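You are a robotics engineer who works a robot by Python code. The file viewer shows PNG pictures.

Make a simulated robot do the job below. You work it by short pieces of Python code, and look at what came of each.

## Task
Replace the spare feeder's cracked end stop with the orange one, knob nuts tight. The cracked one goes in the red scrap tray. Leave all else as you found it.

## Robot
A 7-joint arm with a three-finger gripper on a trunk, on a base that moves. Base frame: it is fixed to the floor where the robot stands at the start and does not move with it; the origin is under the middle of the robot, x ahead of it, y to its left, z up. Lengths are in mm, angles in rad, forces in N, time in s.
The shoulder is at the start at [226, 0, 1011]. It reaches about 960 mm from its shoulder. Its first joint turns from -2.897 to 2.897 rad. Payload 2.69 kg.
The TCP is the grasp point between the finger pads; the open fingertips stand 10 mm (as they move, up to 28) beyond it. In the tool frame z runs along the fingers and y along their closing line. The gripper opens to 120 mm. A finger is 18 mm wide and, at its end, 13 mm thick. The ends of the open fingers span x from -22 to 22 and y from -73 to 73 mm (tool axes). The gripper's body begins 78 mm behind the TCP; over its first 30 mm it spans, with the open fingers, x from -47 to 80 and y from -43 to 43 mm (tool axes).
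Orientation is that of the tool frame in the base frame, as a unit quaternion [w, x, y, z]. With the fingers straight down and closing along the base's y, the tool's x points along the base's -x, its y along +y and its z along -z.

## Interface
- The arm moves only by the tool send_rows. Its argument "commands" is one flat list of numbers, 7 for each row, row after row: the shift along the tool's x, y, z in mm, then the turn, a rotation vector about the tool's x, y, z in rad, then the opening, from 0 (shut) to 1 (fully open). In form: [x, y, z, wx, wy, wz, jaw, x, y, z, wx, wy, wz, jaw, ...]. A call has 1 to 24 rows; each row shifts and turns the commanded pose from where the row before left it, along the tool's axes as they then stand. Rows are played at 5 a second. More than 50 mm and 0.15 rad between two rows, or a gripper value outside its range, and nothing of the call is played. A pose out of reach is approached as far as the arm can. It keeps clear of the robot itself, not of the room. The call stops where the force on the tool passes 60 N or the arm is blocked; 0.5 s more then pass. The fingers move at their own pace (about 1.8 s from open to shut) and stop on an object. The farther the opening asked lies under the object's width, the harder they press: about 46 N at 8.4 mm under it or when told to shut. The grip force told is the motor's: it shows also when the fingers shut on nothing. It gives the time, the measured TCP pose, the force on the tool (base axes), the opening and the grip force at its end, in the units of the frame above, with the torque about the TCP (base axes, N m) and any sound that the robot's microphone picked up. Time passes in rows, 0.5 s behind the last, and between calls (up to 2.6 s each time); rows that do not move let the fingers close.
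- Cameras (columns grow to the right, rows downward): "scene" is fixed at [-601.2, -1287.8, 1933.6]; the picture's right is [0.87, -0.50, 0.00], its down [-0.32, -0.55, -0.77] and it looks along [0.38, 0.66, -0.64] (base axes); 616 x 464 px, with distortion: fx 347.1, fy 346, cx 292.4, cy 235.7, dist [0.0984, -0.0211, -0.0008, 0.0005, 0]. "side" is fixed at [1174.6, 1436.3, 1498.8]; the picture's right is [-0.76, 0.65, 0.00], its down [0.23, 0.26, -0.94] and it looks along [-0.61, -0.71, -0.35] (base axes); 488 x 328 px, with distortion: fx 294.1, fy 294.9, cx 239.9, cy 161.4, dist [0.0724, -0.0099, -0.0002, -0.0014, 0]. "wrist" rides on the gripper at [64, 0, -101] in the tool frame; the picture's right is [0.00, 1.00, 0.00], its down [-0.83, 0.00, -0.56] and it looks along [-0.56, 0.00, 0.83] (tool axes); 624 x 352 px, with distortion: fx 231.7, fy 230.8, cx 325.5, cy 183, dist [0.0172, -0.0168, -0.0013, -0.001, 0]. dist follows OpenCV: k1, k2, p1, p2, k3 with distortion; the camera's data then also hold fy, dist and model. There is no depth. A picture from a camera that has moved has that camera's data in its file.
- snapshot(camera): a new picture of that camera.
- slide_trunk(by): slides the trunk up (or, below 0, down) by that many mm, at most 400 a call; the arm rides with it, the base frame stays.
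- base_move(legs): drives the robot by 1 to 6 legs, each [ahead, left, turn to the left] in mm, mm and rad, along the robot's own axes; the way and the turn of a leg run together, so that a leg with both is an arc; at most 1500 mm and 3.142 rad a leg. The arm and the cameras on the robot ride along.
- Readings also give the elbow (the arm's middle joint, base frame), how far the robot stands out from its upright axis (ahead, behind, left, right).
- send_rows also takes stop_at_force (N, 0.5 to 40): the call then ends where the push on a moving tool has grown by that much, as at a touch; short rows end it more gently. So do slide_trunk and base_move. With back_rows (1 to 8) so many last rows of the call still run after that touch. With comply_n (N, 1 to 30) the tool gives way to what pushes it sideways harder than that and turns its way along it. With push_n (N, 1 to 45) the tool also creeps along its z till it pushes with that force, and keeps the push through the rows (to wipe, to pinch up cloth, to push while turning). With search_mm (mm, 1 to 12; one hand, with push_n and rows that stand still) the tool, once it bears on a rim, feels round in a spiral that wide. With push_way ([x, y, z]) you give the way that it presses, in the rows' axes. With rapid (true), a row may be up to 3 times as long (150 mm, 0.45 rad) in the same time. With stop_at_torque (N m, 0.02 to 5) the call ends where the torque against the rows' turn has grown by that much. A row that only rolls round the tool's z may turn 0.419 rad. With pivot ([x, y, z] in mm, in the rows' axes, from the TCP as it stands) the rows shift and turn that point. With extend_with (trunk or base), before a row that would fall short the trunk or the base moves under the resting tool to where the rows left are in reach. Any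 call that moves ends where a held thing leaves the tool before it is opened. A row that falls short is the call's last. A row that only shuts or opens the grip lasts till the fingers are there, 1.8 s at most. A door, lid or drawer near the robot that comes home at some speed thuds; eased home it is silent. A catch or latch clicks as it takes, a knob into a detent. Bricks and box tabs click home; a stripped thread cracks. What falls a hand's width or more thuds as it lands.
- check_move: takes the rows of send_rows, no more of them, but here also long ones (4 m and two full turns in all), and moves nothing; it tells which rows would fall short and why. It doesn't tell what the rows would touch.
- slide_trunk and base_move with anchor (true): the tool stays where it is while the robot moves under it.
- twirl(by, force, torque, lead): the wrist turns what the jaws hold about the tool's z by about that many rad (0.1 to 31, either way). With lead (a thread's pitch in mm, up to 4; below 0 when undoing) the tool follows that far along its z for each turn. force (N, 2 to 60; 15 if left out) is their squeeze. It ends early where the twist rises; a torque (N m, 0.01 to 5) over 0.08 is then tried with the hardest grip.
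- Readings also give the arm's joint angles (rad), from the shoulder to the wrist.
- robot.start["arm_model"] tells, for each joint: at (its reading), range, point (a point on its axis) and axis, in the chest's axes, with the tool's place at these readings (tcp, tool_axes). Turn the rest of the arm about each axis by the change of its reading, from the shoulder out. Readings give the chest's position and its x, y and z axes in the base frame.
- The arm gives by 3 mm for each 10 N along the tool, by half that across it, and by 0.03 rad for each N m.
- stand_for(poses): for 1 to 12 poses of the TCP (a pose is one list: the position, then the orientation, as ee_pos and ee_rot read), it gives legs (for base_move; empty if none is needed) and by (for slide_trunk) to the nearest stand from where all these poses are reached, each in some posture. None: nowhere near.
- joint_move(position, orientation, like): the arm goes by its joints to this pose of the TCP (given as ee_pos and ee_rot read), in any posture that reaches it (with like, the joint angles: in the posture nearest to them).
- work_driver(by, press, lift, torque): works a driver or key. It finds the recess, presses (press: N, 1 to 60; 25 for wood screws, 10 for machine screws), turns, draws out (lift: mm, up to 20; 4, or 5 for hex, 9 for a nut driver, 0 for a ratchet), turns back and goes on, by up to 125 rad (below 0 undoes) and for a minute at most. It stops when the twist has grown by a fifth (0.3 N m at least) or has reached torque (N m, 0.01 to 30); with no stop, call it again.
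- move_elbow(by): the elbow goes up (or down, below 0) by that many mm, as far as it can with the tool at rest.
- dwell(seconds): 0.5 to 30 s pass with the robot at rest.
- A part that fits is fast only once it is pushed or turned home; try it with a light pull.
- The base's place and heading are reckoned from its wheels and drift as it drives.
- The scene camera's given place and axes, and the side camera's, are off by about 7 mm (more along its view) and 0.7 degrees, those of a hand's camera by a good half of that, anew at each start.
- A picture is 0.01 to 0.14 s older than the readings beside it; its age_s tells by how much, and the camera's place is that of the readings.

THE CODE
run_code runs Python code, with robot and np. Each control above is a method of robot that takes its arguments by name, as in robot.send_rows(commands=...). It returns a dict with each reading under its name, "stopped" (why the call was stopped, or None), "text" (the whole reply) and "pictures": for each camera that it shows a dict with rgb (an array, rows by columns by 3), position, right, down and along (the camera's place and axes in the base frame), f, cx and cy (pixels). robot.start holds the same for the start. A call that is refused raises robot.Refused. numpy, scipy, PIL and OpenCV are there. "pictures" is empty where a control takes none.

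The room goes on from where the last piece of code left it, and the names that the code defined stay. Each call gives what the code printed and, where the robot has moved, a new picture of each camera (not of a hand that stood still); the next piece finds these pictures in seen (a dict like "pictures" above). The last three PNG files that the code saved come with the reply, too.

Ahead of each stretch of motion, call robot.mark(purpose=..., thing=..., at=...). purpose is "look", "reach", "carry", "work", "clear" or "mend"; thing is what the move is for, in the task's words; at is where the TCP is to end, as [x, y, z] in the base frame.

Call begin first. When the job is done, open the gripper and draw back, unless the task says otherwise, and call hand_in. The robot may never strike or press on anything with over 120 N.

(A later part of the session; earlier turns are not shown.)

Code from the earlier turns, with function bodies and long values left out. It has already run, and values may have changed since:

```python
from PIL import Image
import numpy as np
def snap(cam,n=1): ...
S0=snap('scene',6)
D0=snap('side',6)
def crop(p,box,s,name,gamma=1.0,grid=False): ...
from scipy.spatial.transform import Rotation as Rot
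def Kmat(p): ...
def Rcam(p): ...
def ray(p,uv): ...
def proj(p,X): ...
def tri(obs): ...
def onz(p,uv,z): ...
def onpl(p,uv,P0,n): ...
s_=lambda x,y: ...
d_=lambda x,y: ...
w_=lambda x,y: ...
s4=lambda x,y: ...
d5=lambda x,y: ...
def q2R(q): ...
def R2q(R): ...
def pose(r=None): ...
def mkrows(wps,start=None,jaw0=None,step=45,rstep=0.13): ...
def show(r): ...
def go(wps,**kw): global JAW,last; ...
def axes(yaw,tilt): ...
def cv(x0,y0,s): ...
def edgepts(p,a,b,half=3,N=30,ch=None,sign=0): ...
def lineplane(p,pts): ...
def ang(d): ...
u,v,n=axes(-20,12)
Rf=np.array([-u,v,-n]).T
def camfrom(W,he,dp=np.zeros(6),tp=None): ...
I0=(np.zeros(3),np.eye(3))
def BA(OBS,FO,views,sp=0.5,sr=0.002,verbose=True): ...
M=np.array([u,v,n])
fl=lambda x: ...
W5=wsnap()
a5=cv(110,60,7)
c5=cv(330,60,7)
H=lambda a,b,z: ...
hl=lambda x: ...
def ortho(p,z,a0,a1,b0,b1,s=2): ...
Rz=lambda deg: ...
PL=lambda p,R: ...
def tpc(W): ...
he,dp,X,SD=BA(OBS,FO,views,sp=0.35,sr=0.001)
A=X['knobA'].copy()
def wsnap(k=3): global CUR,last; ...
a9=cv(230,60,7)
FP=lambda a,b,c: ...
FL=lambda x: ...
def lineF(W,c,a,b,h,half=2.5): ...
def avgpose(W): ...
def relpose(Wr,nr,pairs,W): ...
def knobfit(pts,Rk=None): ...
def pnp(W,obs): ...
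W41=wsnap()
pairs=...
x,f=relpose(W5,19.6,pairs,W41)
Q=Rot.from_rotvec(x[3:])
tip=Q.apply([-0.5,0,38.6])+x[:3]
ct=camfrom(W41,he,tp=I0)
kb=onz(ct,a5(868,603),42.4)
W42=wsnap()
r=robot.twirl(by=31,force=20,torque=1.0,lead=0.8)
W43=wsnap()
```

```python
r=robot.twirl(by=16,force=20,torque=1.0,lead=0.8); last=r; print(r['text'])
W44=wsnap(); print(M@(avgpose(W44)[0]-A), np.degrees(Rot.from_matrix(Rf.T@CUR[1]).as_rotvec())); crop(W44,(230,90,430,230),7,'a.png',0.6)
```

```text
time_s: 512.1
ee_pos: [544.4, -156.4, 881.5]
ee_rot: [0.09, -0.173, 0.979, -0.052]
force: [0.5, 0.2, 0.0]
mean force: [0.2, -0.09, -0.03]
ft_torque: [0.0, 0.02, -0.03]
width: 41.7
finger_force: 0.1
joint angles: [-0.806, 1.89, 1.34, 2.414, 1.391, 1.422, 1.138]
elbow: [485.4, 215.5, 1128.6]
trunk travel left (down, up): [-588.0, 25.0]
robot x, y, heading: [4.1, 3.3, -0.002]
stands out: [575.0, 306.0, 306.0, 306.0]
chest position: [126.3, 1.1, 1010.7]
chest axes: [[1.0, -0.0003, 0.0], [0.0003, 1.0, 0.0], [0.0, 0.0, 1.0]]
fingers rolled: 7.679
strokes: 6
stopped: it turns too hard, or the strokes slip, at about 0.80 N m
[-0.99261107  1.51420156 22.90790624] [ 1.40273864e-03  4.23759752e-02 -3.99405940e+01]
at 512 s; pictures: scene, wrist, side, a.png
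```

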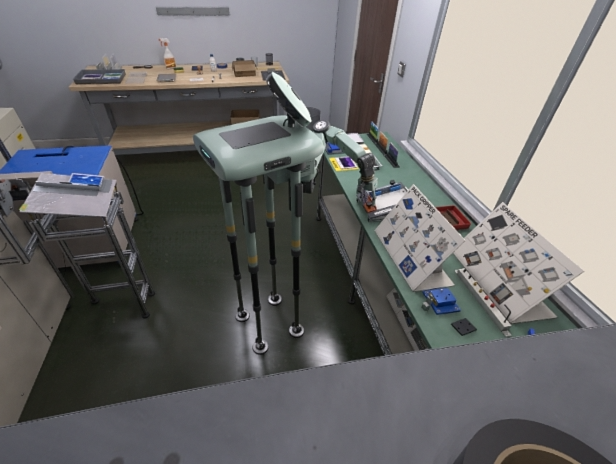

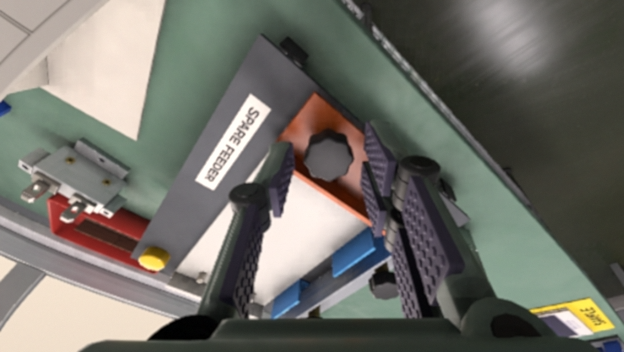

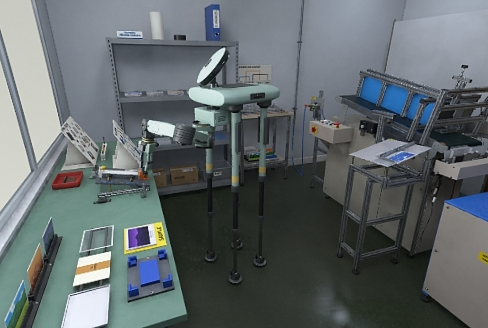

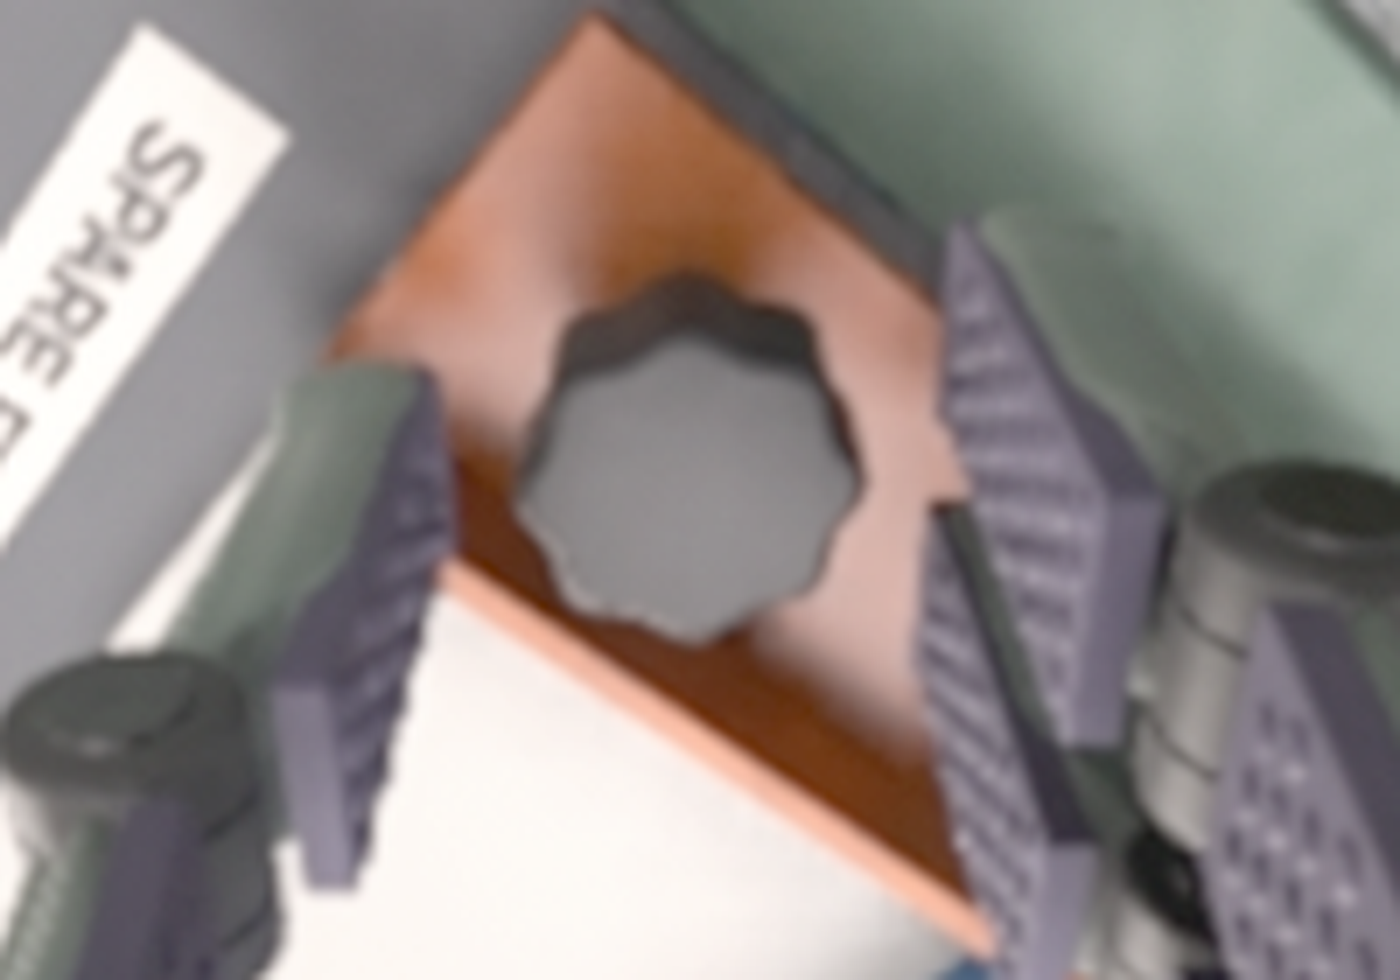

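```python
p,R=avgpose(W44); JAW=42
E=FP(-25,25,165)
robot.mark(purpose='clear',thing='first knob nut',at=[float(x) for x in E])
r=go([(p+n*30,R,46,15),(E,Rf@Rz(-15),120,35)],start=(p,R))
W45=wsnap(); S45=snap('scene',6); D45=snap('side',6)
crop(W45,(200,60,500,300),5,'a.png',0.8)
def pair(a,b,box,s,name):
    ims=[Image.fromarray(x['rgb']).crop(box) for x in (a,b)]; ims=[i.resize((int(i.width*s),int(i.height*s)),Image.LANCZOS) for i in ims]
    o=Image.new('RGB',(ims[0].width,ims[0].height*2)); o.paste(ims[0],(0,0)); o.paste(ims[1],(0,ims[0].height)); o.save(name)
pair(D0,D45,(40,150,170,215),10,'b.png'); pair(S0,S45,(330,160,600,345),4,'c.png')
```

```text
time_s: 514.0
ee_pos: [501.5, -117.3, 1015.1]
ee_rot: [0.097, 0.043, 0.994, -0.033]
force: [0.4, 0.0, -0.5]
ft_torque: [-0.01, 0.03, -0.01]
width: 119.7
finger_force: 0.1
joint angles: [-0.915, 1.897, 0.874, 2.344, 1.035, 1.717, 1.632]
elbow: [452.7, 245.7, 1149.8]
joints allow a turn about the tool's z of: [1.396, -4.712]
trunk travel left (down, up): [-588.0, 25.0]
robot x, y, heading: [4.1, 3.3, -0.002]
stands out: [532.0, 306.0, 318.0, 306.0]
chest position: [126.3, 1.0, 1010.6]
chest axes: [[1.0, -0.0004, -0.0001], [0.0004, 1.0, 0.0001], [0.0001, -0.0001, 1.0]]
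at 514 s; pictures: scene, wrist, side, a.png, b.png, c.png
```

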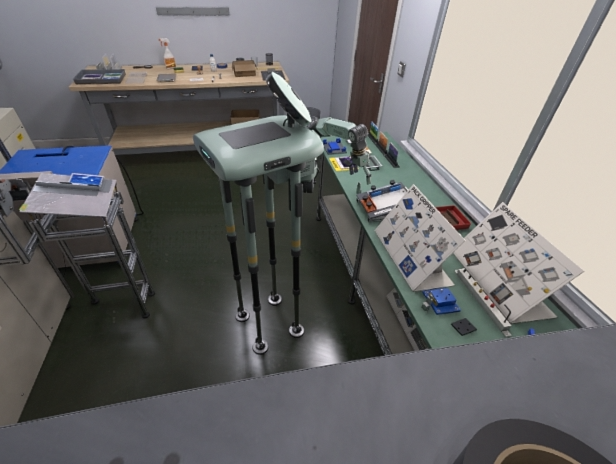

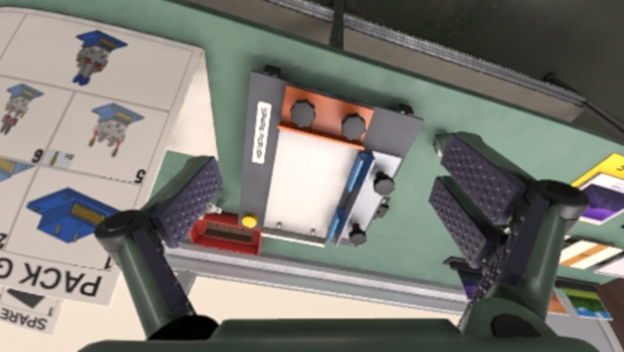

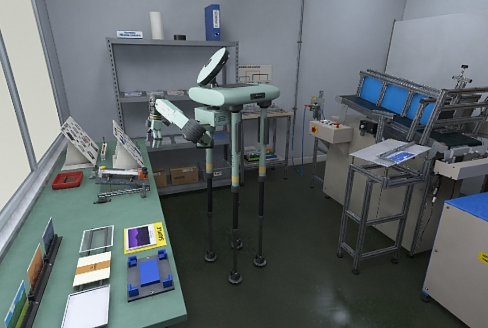

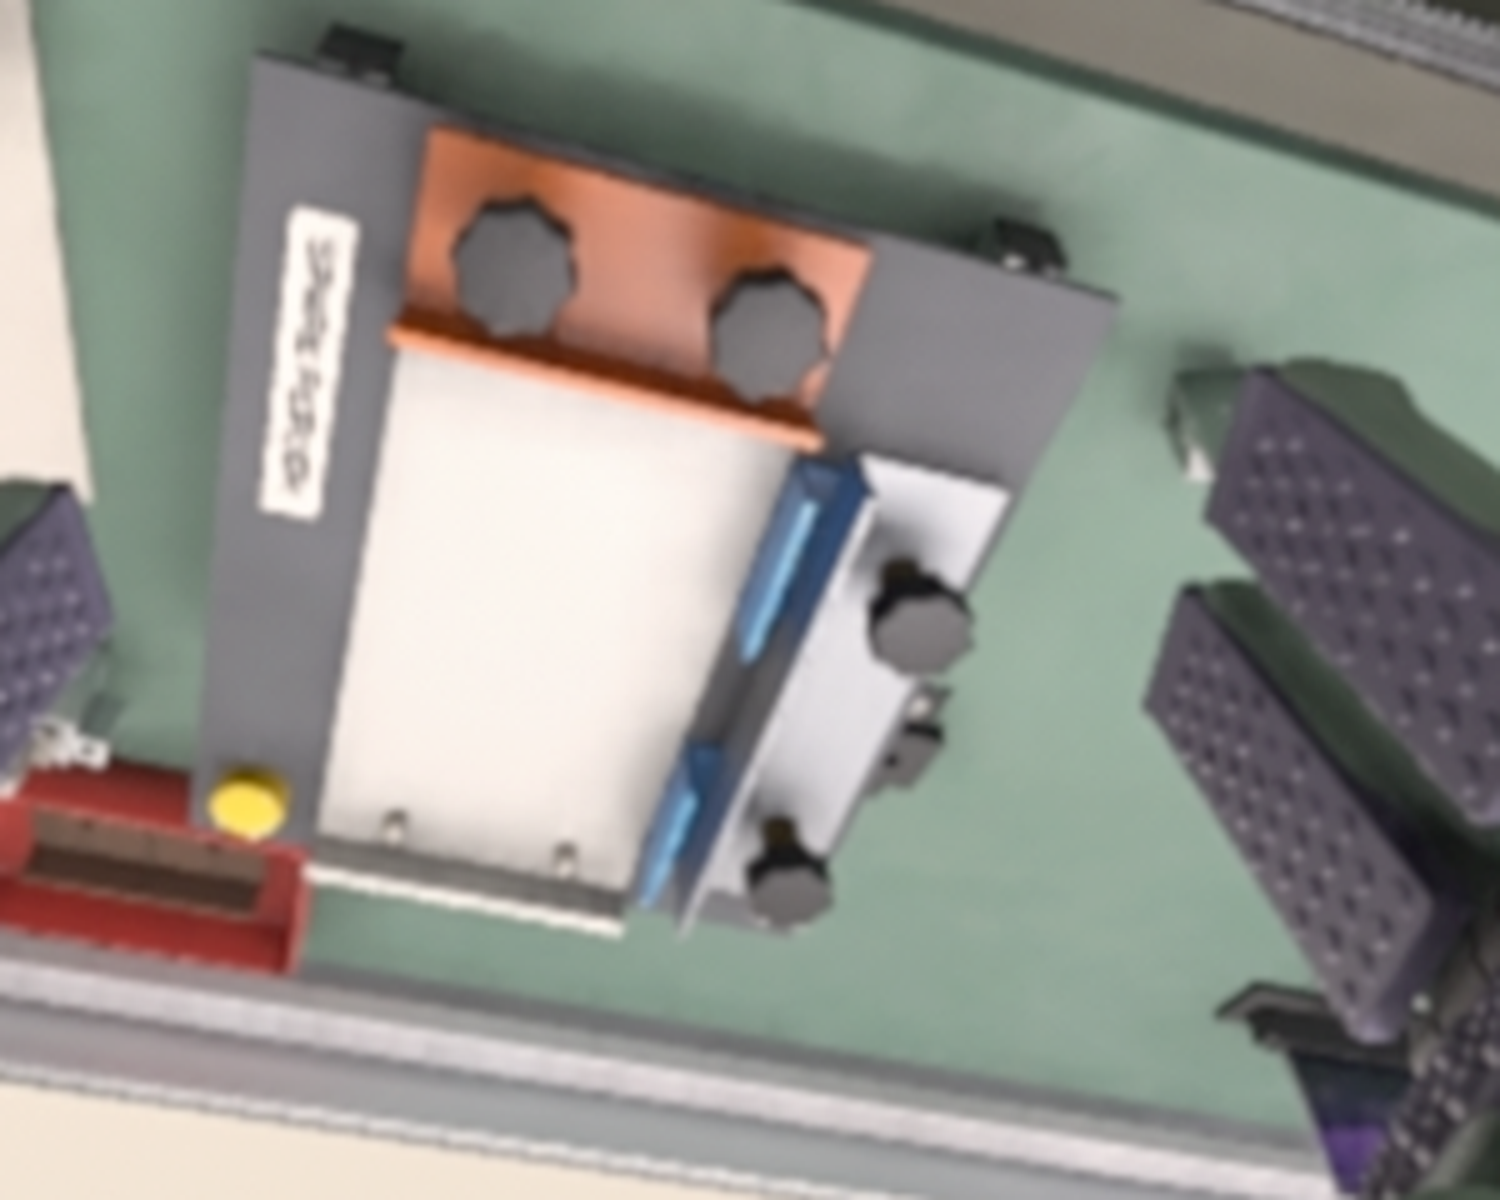

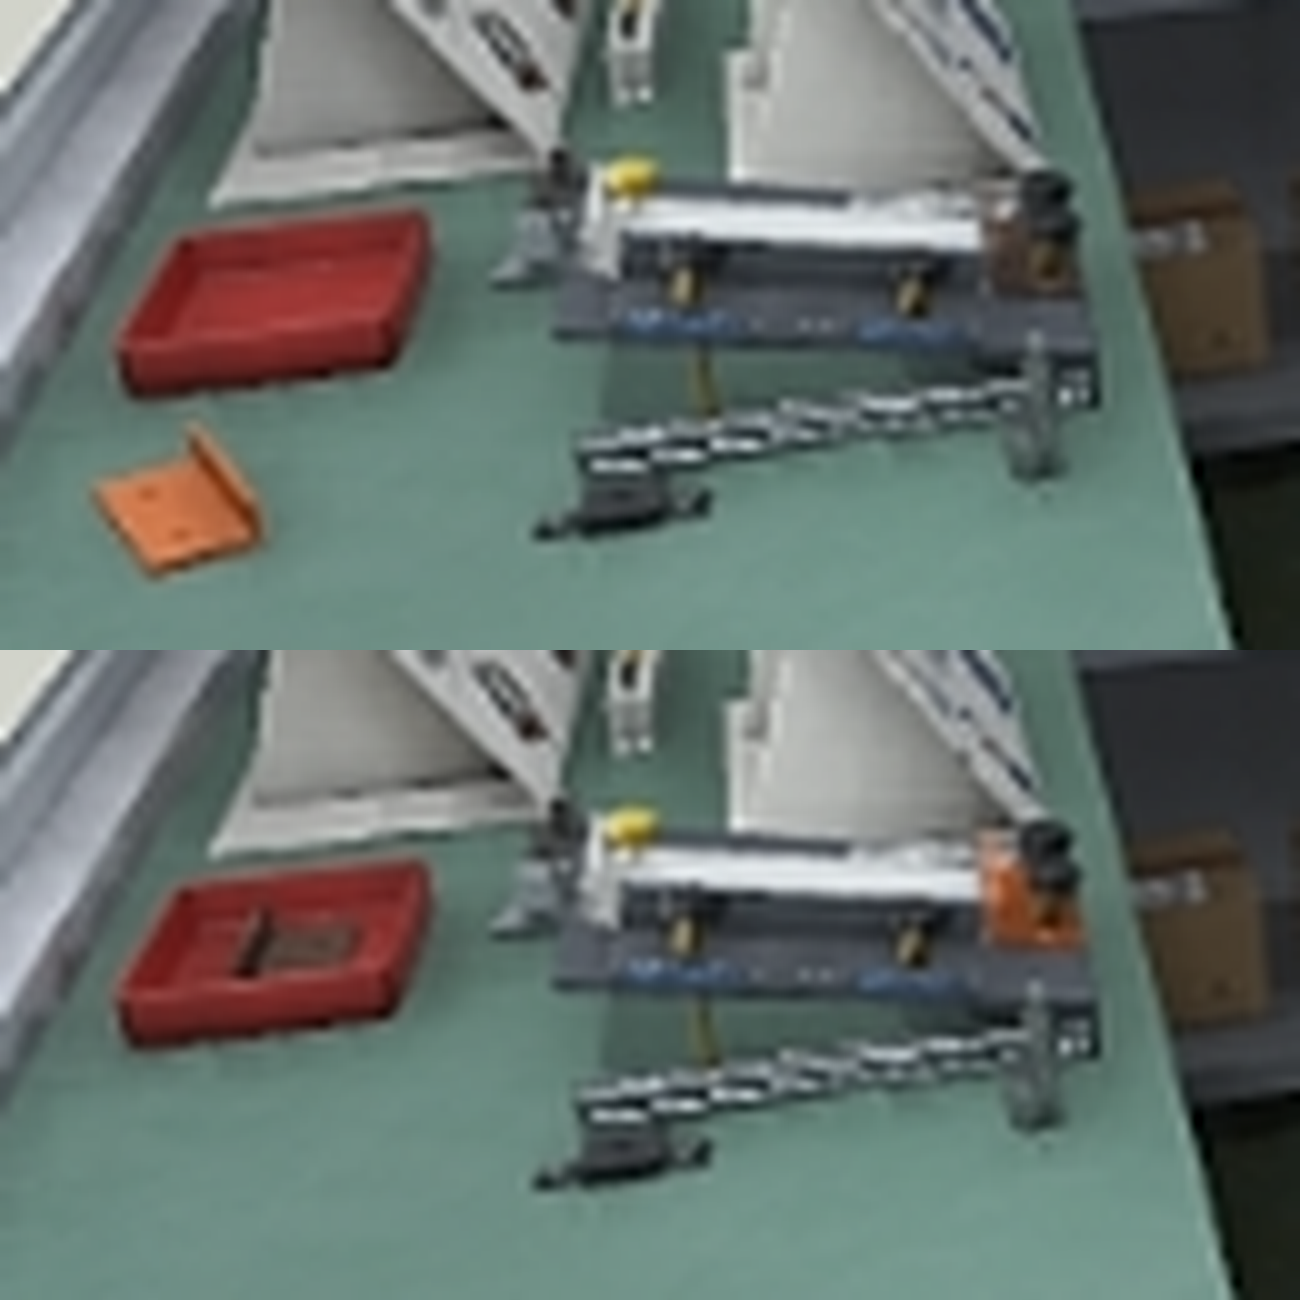

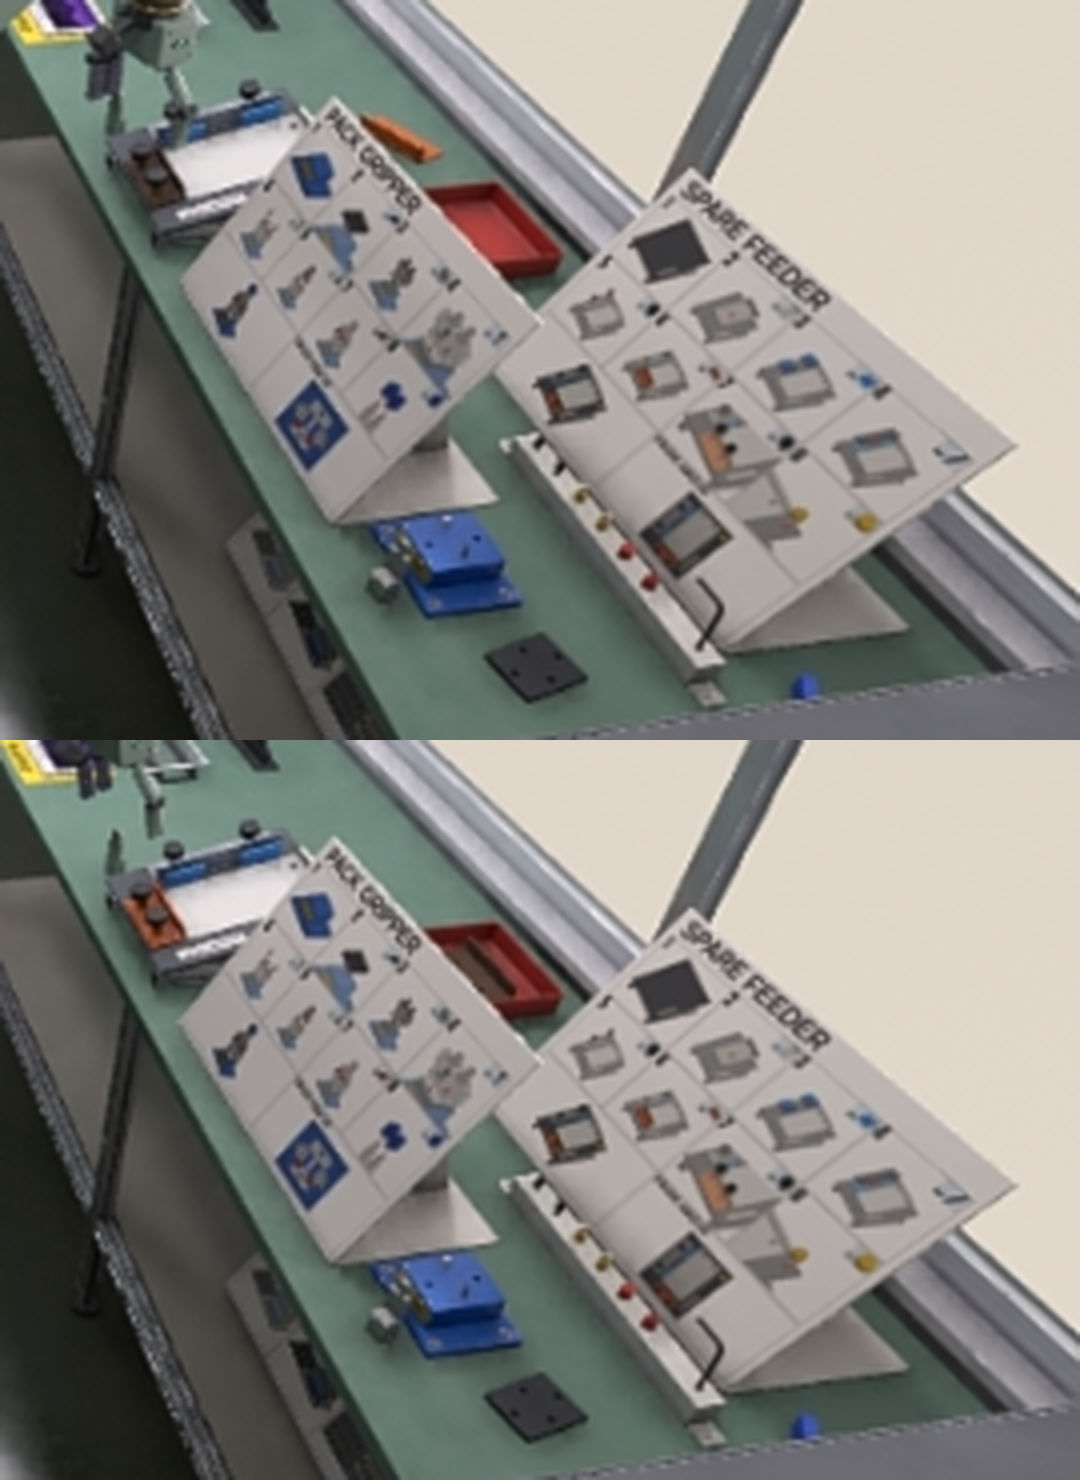

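Request:
hand_in()

```text
Handed in.
```

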